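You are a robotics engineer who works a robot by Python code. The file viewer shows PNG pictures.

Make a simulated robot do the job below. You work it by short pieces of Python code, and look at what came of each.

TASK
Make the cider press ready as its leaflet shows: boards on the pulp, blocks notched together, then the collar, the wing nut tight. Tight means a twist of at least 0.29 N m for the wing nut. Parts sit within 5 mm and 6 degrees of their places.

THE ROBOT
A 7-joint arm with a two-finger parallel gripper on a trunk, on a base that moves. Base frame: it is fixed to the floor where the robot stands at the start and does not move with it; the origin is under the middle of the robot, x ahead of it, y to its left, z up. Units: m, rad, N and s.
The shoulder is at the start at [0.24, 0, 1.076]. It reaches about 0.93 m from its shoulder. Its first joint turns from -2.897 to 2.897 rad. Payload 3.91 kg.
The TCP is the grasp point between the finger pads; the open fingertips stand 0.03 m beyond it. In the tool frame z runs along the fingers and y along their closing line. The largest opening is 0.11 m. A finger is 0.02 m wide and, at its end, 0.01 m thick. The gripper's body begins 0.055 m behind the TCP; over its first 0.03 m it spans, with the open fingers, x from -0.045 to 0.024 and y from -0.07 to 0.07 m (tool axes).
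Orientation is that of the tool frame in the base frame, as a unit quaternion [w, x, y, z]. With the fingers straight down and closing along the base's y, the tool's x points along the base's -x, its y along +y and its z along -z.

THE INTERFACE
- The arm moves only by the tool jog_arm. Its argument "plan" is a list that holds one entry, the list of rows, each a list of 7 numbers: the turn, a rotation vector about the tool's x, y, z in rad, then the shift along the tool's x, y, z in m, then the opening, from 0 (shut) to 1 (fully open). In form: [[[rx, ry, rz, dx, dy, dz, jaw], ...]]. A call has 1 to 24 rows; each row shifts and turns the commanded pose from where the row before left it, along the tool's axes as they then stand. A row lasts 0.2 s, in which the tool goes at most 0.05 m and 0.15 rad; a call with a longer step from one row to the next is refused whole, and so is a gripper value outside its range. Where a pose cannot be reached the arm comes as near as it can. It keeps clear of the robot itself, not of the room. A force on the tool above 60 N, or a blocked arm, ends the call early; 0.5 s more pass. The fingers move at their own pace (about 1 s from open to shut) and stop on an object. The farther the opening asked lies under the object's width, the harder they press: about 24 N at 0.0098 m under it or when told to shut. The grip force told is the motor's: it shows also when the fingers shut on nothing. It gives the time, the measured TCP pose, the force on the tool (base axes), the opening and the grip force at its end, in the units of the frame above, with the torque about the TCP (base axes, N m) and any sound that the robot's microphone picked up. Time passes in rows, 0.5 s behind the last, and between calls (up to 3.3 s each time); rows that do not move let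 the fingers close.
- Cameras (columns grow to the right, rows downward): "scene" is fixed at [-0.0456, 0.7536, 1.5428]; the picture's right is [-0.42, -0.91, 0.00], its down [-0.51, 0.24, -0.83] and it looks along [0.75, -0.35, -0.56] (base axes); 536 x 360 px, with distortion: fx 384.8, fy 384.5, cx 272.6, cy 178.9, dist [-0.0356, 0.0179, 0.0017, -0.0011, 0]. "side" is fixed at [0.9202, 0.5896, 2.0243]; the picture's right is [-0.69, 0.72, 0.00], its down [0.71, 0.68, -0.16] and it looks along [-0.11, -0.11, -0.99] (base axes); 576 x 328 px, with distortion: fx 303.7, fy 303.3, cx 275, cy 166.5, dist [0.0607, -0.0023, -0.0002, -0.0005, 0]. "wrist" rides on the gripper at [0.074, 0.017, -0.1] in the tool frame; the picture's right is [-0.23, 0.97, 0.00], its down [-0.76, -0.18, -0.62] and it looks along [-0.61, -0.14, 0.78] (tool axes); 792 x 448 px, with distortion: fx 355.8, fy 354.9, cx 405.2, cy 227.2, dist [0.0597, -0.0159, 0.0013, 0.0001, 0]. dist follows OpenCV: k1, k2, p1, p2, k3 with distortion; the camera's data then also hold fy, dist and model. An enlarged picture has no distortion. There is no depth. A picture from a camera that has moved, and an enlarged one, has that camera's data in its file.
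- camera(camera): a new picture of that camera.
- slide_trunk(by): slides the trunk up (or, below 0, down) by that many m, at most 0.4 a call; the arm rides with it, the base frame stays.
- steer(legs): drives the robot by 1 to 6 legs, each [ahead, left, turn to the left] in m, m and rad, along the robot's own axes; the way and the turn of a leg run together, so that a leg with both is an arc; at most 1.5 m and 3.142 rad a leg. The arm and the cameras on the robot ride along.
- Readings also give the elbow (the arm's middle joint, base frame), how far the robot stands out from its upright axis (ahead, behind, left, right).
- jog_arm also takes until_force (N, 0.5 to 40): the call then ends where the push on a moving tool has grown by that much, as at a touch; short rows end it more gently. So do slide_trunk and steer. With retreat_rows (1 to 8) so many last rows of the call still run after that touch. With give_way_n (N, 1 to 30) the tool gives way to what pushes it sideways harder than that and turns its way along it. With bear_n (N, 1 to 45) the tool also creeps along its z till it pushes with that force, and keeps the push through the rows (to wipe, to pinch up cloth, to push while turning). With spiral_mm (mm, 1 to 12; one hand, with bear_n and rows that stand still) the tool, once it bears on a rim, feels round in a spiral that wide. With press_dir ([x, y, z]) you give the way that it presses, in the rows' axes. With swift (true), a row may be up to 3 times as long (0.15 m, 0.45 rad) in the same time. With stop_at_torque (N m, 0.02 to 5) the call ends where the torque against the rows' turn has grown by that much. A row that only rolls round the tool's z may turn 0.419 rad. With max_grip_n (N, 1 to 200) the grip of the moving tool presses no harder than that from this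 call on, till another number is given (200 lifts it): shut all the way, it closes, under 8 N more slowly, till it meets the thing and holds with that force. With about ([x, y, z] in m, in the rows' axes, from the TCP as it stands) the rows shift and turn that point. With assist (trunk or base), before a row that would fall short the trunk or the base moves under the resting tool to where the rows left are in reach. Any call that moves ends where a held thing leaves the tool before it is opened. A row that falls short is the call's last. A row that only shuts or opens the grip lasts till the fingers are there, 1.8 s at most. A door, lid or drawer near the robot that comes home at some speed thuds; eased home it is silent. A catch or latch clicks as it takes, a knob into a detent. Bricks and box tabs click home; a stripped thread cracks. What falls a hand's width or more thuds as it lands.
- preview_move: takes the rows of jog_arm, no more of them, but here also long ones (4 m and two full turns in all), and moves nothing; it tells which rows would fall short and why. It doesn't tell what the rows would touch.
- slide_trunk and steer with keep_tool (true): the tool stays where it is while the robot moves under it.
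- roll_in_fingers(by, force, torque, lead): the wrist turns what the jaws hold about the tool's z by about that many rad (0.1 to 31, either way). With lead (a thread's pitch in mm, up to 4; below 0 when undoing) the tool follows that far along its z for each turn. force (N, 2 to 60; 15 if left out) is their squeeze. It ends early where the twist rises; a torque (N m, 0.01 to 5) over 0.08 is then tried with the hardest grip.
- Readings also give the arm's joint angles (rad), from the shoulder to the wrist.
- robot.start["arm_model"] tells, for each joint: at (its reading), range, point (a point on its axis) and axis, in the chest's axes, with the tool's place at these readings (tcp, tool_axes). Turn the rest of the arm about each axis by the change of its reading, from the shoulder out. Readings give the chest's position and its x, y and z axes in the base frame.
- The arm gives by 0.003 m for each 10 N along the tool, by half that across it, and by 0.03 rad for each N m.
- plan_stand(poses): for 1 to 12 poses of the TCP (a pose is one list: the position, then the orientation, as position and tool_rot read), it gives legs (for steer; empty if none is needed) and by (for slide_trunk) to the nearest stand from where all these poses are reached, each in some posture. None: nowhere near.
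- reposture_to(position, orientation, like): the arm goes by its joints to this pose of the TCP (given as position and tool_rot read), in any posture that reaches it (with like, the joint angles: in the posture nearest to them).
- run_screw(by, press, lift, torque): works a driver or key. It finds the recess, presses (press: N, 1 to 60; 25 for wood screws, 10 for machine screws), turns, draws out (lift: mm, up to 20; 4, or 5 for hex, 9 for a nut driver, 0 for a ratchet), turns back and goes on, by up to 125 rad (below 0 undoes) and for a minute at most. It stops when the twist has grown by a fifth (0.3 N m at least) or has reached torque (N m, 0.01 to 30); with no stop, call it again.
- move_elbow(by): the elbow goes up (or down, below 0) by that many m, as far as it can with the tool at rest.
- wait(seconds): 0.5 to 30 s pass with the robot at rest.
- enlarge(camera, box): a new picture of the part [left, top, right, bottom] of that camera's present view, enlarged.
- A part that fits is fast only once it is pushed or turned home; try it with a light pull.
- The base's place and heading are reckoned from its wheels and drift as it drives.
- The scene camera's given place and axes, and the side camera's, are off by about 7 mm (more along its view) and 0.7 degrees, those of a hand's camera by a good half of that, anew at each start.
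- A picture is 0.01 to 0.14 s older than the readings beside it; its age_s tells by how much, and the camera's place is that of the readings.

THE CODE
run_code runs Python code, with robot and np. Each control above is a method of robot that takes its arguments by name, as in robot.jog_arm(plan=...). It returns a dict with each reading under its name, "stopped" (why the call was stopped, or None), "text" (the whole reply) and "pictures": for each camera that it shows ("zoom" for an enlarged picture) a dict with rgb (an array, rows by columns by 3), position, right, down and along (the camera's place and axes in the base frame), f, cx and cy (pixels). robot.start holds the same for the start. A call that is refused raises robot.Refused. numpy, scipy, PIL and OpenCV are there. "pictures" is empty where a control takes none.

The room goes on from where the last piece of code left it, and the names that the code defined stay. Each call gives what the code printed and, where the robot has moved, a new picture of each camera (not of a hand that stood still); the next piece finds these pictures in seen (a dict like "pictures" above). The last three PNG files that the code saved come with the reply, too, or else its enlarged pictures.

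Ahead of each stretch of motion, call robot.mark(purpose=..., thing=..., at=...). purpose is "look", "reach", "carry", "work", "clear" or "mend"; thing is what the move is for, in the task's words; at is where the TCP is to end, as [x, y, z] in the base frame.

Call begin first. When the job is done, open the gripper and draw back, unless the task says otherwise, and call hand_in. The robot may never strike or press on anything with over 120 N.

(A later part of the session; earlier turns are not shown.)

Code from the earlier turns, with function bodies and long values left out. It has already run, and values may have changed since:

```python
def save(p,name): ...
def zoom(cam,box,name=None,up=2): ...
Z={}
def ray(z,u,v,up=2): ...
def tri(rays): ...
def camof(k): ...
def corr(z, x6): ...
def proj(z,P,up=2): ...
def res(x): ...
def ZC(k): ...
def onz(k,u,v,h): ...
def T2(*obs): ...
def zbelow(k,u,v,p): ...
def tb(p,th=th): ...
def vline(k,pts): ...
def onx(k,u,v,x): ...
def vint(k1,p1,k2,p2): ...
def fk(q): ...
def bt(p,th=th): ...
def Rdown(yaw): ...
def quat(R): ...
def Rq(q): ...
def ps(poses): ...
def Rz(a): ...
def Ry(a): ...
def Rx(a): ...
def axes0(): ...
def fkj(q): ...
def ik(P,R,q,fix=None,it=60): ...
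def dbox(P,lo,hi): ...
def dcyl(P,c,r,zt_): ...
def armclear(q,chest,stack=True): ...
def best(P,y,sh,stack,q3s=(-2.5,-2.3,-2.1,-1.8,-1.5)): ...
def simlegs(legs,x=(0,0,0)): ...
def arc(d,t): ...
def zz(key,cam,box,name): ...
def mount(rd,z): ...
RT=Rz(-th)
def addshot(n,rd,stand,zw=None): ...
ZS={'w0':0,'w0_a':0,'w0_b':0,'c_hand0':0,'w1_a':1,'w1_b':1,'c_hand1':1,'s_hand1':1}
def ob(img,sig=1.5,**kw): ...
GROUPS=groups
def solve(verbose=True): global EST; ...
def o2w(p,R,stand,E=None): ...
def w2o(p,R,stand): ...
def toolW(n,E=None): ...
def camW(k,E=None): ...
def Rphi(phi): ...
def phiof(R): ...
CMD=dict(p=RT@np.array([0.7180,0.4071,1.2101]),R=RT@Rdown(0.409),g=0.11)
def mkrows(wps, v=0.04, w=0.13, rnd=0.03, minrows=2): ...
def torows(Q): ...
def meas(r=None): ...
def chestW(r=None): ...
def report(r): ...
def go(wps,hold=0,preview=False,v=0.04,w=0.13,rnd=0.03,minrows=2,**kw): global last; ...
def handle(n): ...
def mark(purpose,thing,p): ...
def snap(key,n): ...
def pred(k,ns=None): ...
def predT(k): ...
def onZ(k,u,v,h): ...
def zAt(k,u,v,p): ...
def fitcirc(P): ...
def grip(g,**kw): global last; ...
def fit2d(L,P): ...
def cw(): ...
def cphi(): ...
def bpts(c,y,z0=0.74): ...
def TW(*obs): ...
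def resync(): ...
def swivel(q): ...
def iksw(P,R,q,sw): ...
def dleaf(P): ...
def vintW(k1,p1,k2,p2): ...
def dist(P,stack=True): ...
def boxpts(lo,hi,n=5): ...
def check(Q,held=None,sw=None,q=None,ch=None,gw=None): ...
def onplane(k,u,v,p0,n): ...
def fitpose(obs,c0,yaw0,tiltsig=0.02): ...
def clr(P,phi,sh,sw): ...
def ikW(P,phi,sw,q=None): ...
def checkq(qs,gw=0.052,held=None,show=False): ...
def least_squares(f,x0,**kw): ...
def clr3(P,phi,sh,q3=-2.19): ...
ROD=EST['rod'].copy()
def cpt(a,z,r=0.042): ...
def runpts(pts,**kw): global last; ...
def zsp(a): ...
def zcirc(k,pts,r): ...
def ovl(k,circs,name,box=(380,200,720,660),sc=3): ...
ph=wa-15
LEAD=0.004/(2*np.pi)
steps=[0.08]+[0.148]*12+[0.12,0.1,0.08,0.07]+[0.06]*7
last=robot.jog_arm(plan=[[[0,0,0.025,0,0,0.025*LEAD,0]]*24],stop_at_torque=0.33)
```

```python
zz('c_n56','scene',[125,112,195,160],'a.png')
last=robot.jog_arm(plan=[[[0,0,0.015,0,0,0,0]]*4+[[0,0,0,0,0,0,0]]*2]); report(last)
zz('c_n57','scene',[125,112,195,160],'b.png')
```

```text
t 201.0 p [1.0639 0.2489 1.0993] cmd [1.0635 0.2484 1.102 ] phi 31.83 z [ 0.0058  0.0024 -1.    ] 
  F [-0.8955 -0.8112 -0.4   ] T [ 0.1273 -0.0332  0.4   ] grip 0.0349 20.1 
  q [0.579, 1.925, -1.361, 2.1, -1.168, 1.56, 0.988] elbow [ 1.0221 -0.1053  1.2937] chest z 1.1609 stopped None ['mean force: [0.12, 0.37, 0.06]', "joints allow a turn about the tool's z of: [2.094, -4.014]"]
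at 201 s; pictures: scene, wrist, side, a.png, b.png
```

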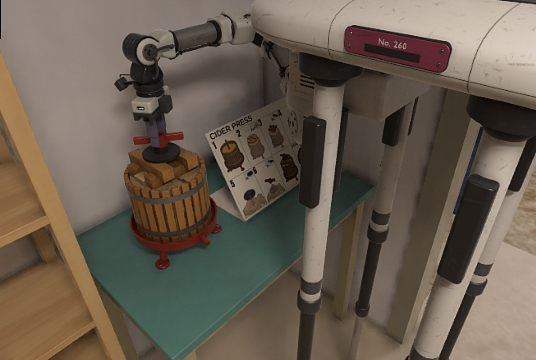

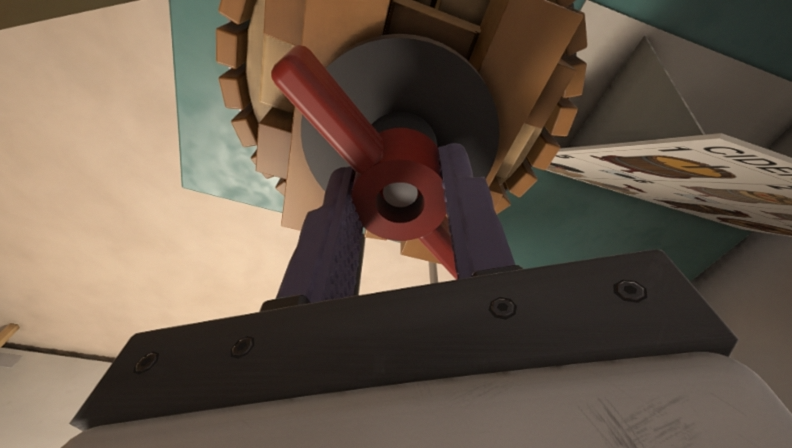

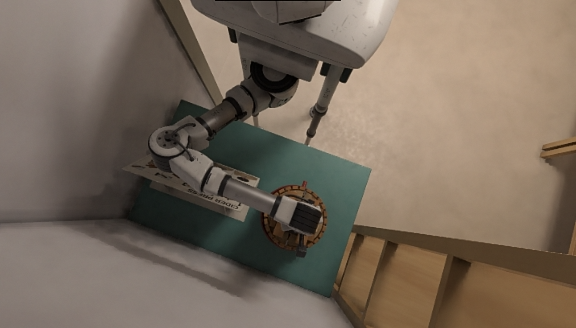

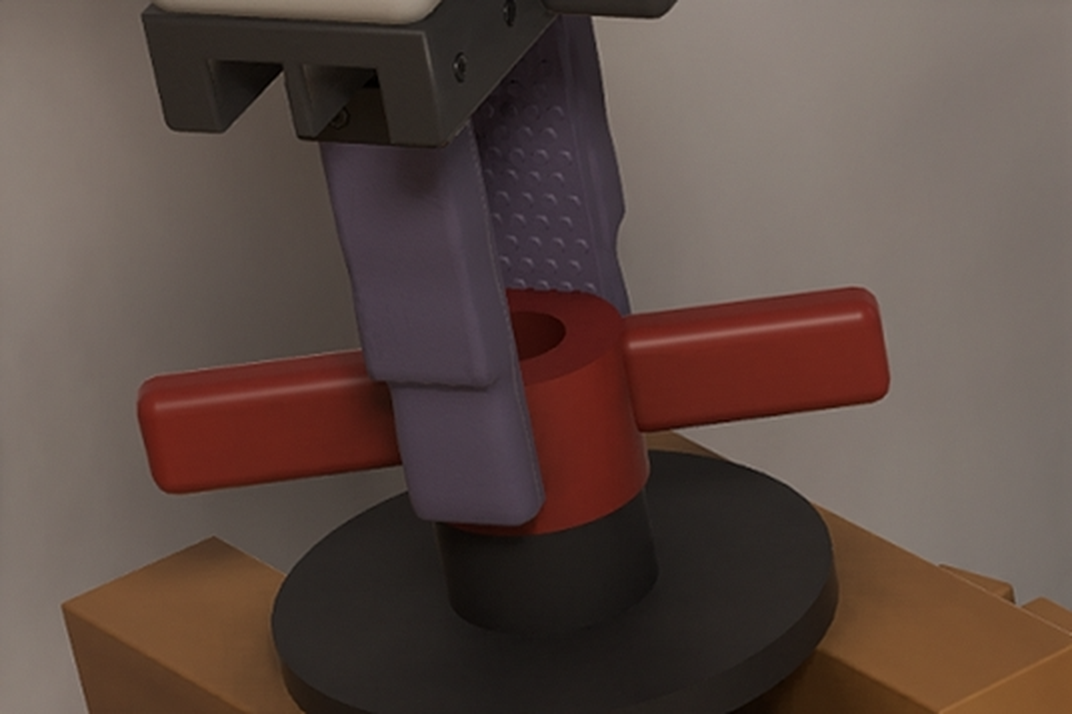

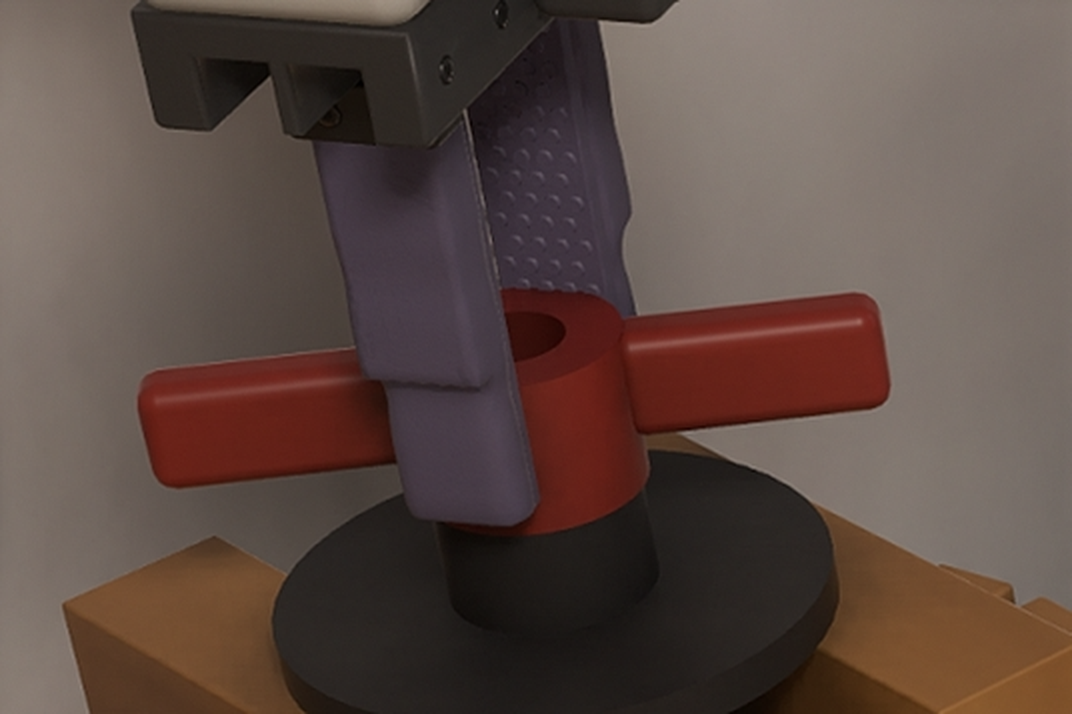

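```python
CMD['p']=RT@np.array(last['position']); CMD['phi']=phiof(RT@Rq(last['tool_rot']))-0.8; CMD['R']=Rphi(CMD['phi'])
p=cw(); end=(1.03,0.29,1.215)
mark('clear','wing nut',end)
grip(0.058)
wp=[((p[0],p[1],1.16),cphi(),0.075),(end,cphi(),0.11)]
go(wp,v=0.025,rnd=0.012)
zz('c_end','scene',[115,120,220,205],'a.png')
zz('s_end','side',[250,178,346,256],'b.png')
zz('w_end','wrist',[250,0,650,200],'c.png'); ZS['w_end']=60; addshot(60,last,3,Z['w_end'])
print(pred('c_end',GROUPS[-1]+['P1_h3','P1_h4']))
```

```text
t 202.5 p [1.062  0.2492 1.1003] cmd [1.0639 0.2489 1.0993] phi 31.22 z [ 0.0057  0.0044 -1.    ] 
  F [1.5256 0.7567 0.    ] T [0.   0.   0.01] grip 0.0584 0.1 
  q [0.581, 1.927, -1.361, 2.1, -1.166, 1.559, 0.997] elbow [ 1.0247 -0.1041  1.294 ] chest z 1.161 stopped None ['mean force: [-0.07, -0.16, -1.77]', "joints allow a turn about the tool's z of: [2.094, -4.014]"]
t 204.4 p [1.0282 0.291  1.2142] cmd [1.03  0.29  1.215] phi 31.22 z [ 0.0077  0.0045 -1.    ] 
  F [0.1339 0.8137 0.1   ] T [ 0.0275 -0.0119 -0.01  ] grip 0.1077 0.0 
  q [0.447, 2.04, -1.157, 1.937, -0.986, 1.738, 1.084] elbow [ 1.0226 -0.0593  1.3378] chest z 1.1627 stopped None ["joints allow a turn about the tool's z of: [1.92, -4.189]"]
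{'X1_a': (784, 295), 'X1_b': (701, 336), 'X1_c': (414, 183), 'X1_d': (494, 149), 'X2_b': (492, 442), 'X2_d': (292, 236), 'P1_h3': (326, 515), 'P1_h4': (258, 464)}
at 204 s; pictures: scene, wrist, side, a.png, b.png, c.png
```

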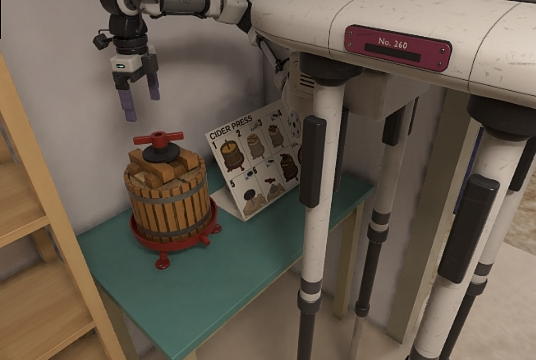

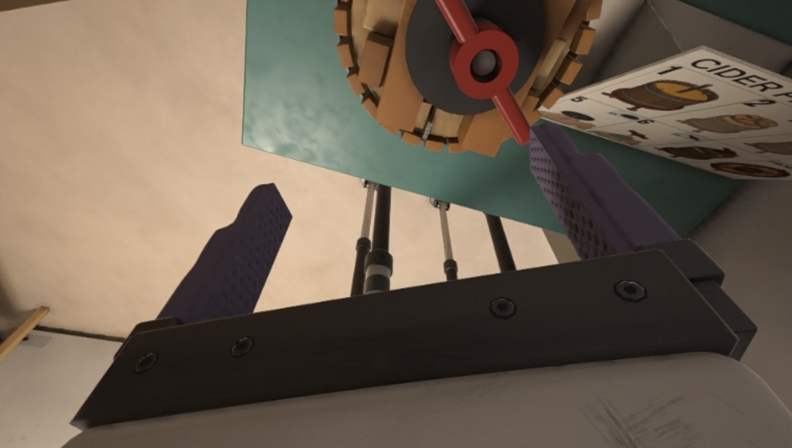

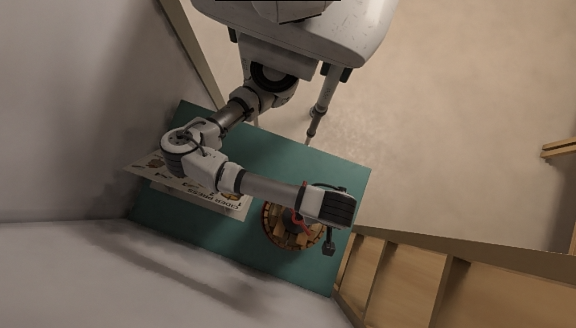

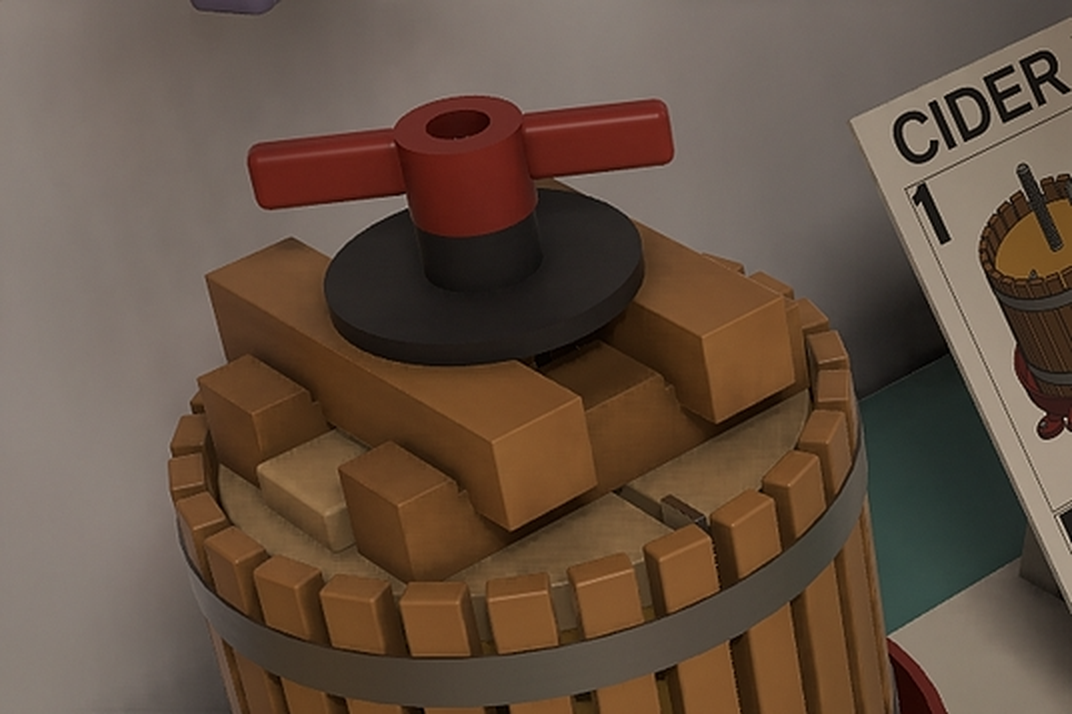

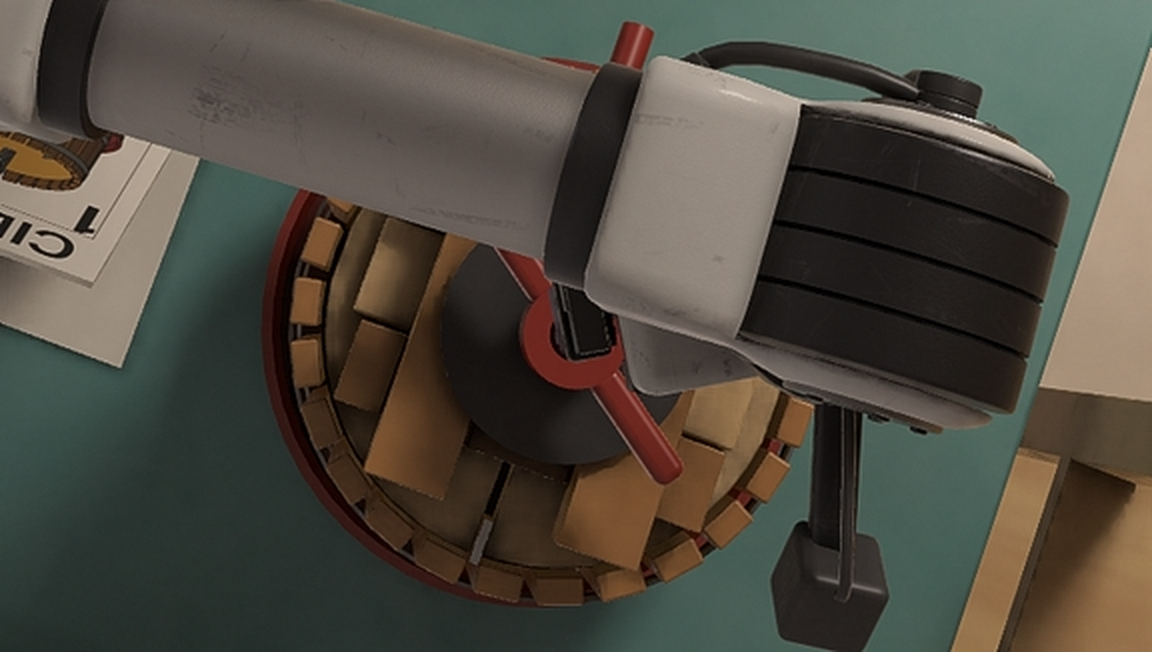

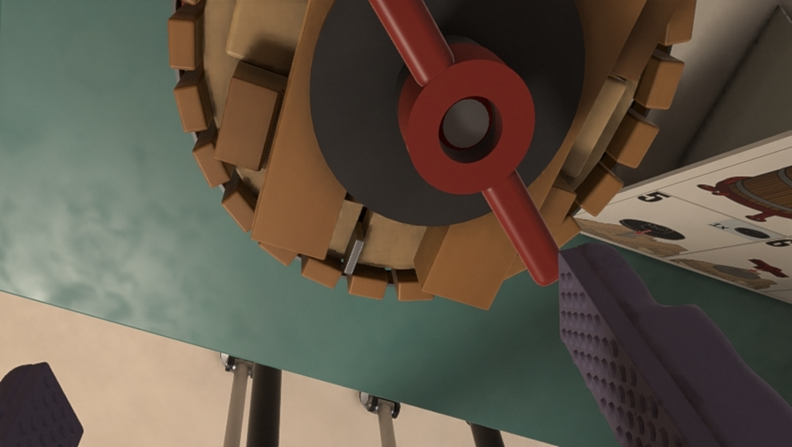

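Request:
hand_in()

```text
Handed in.
```

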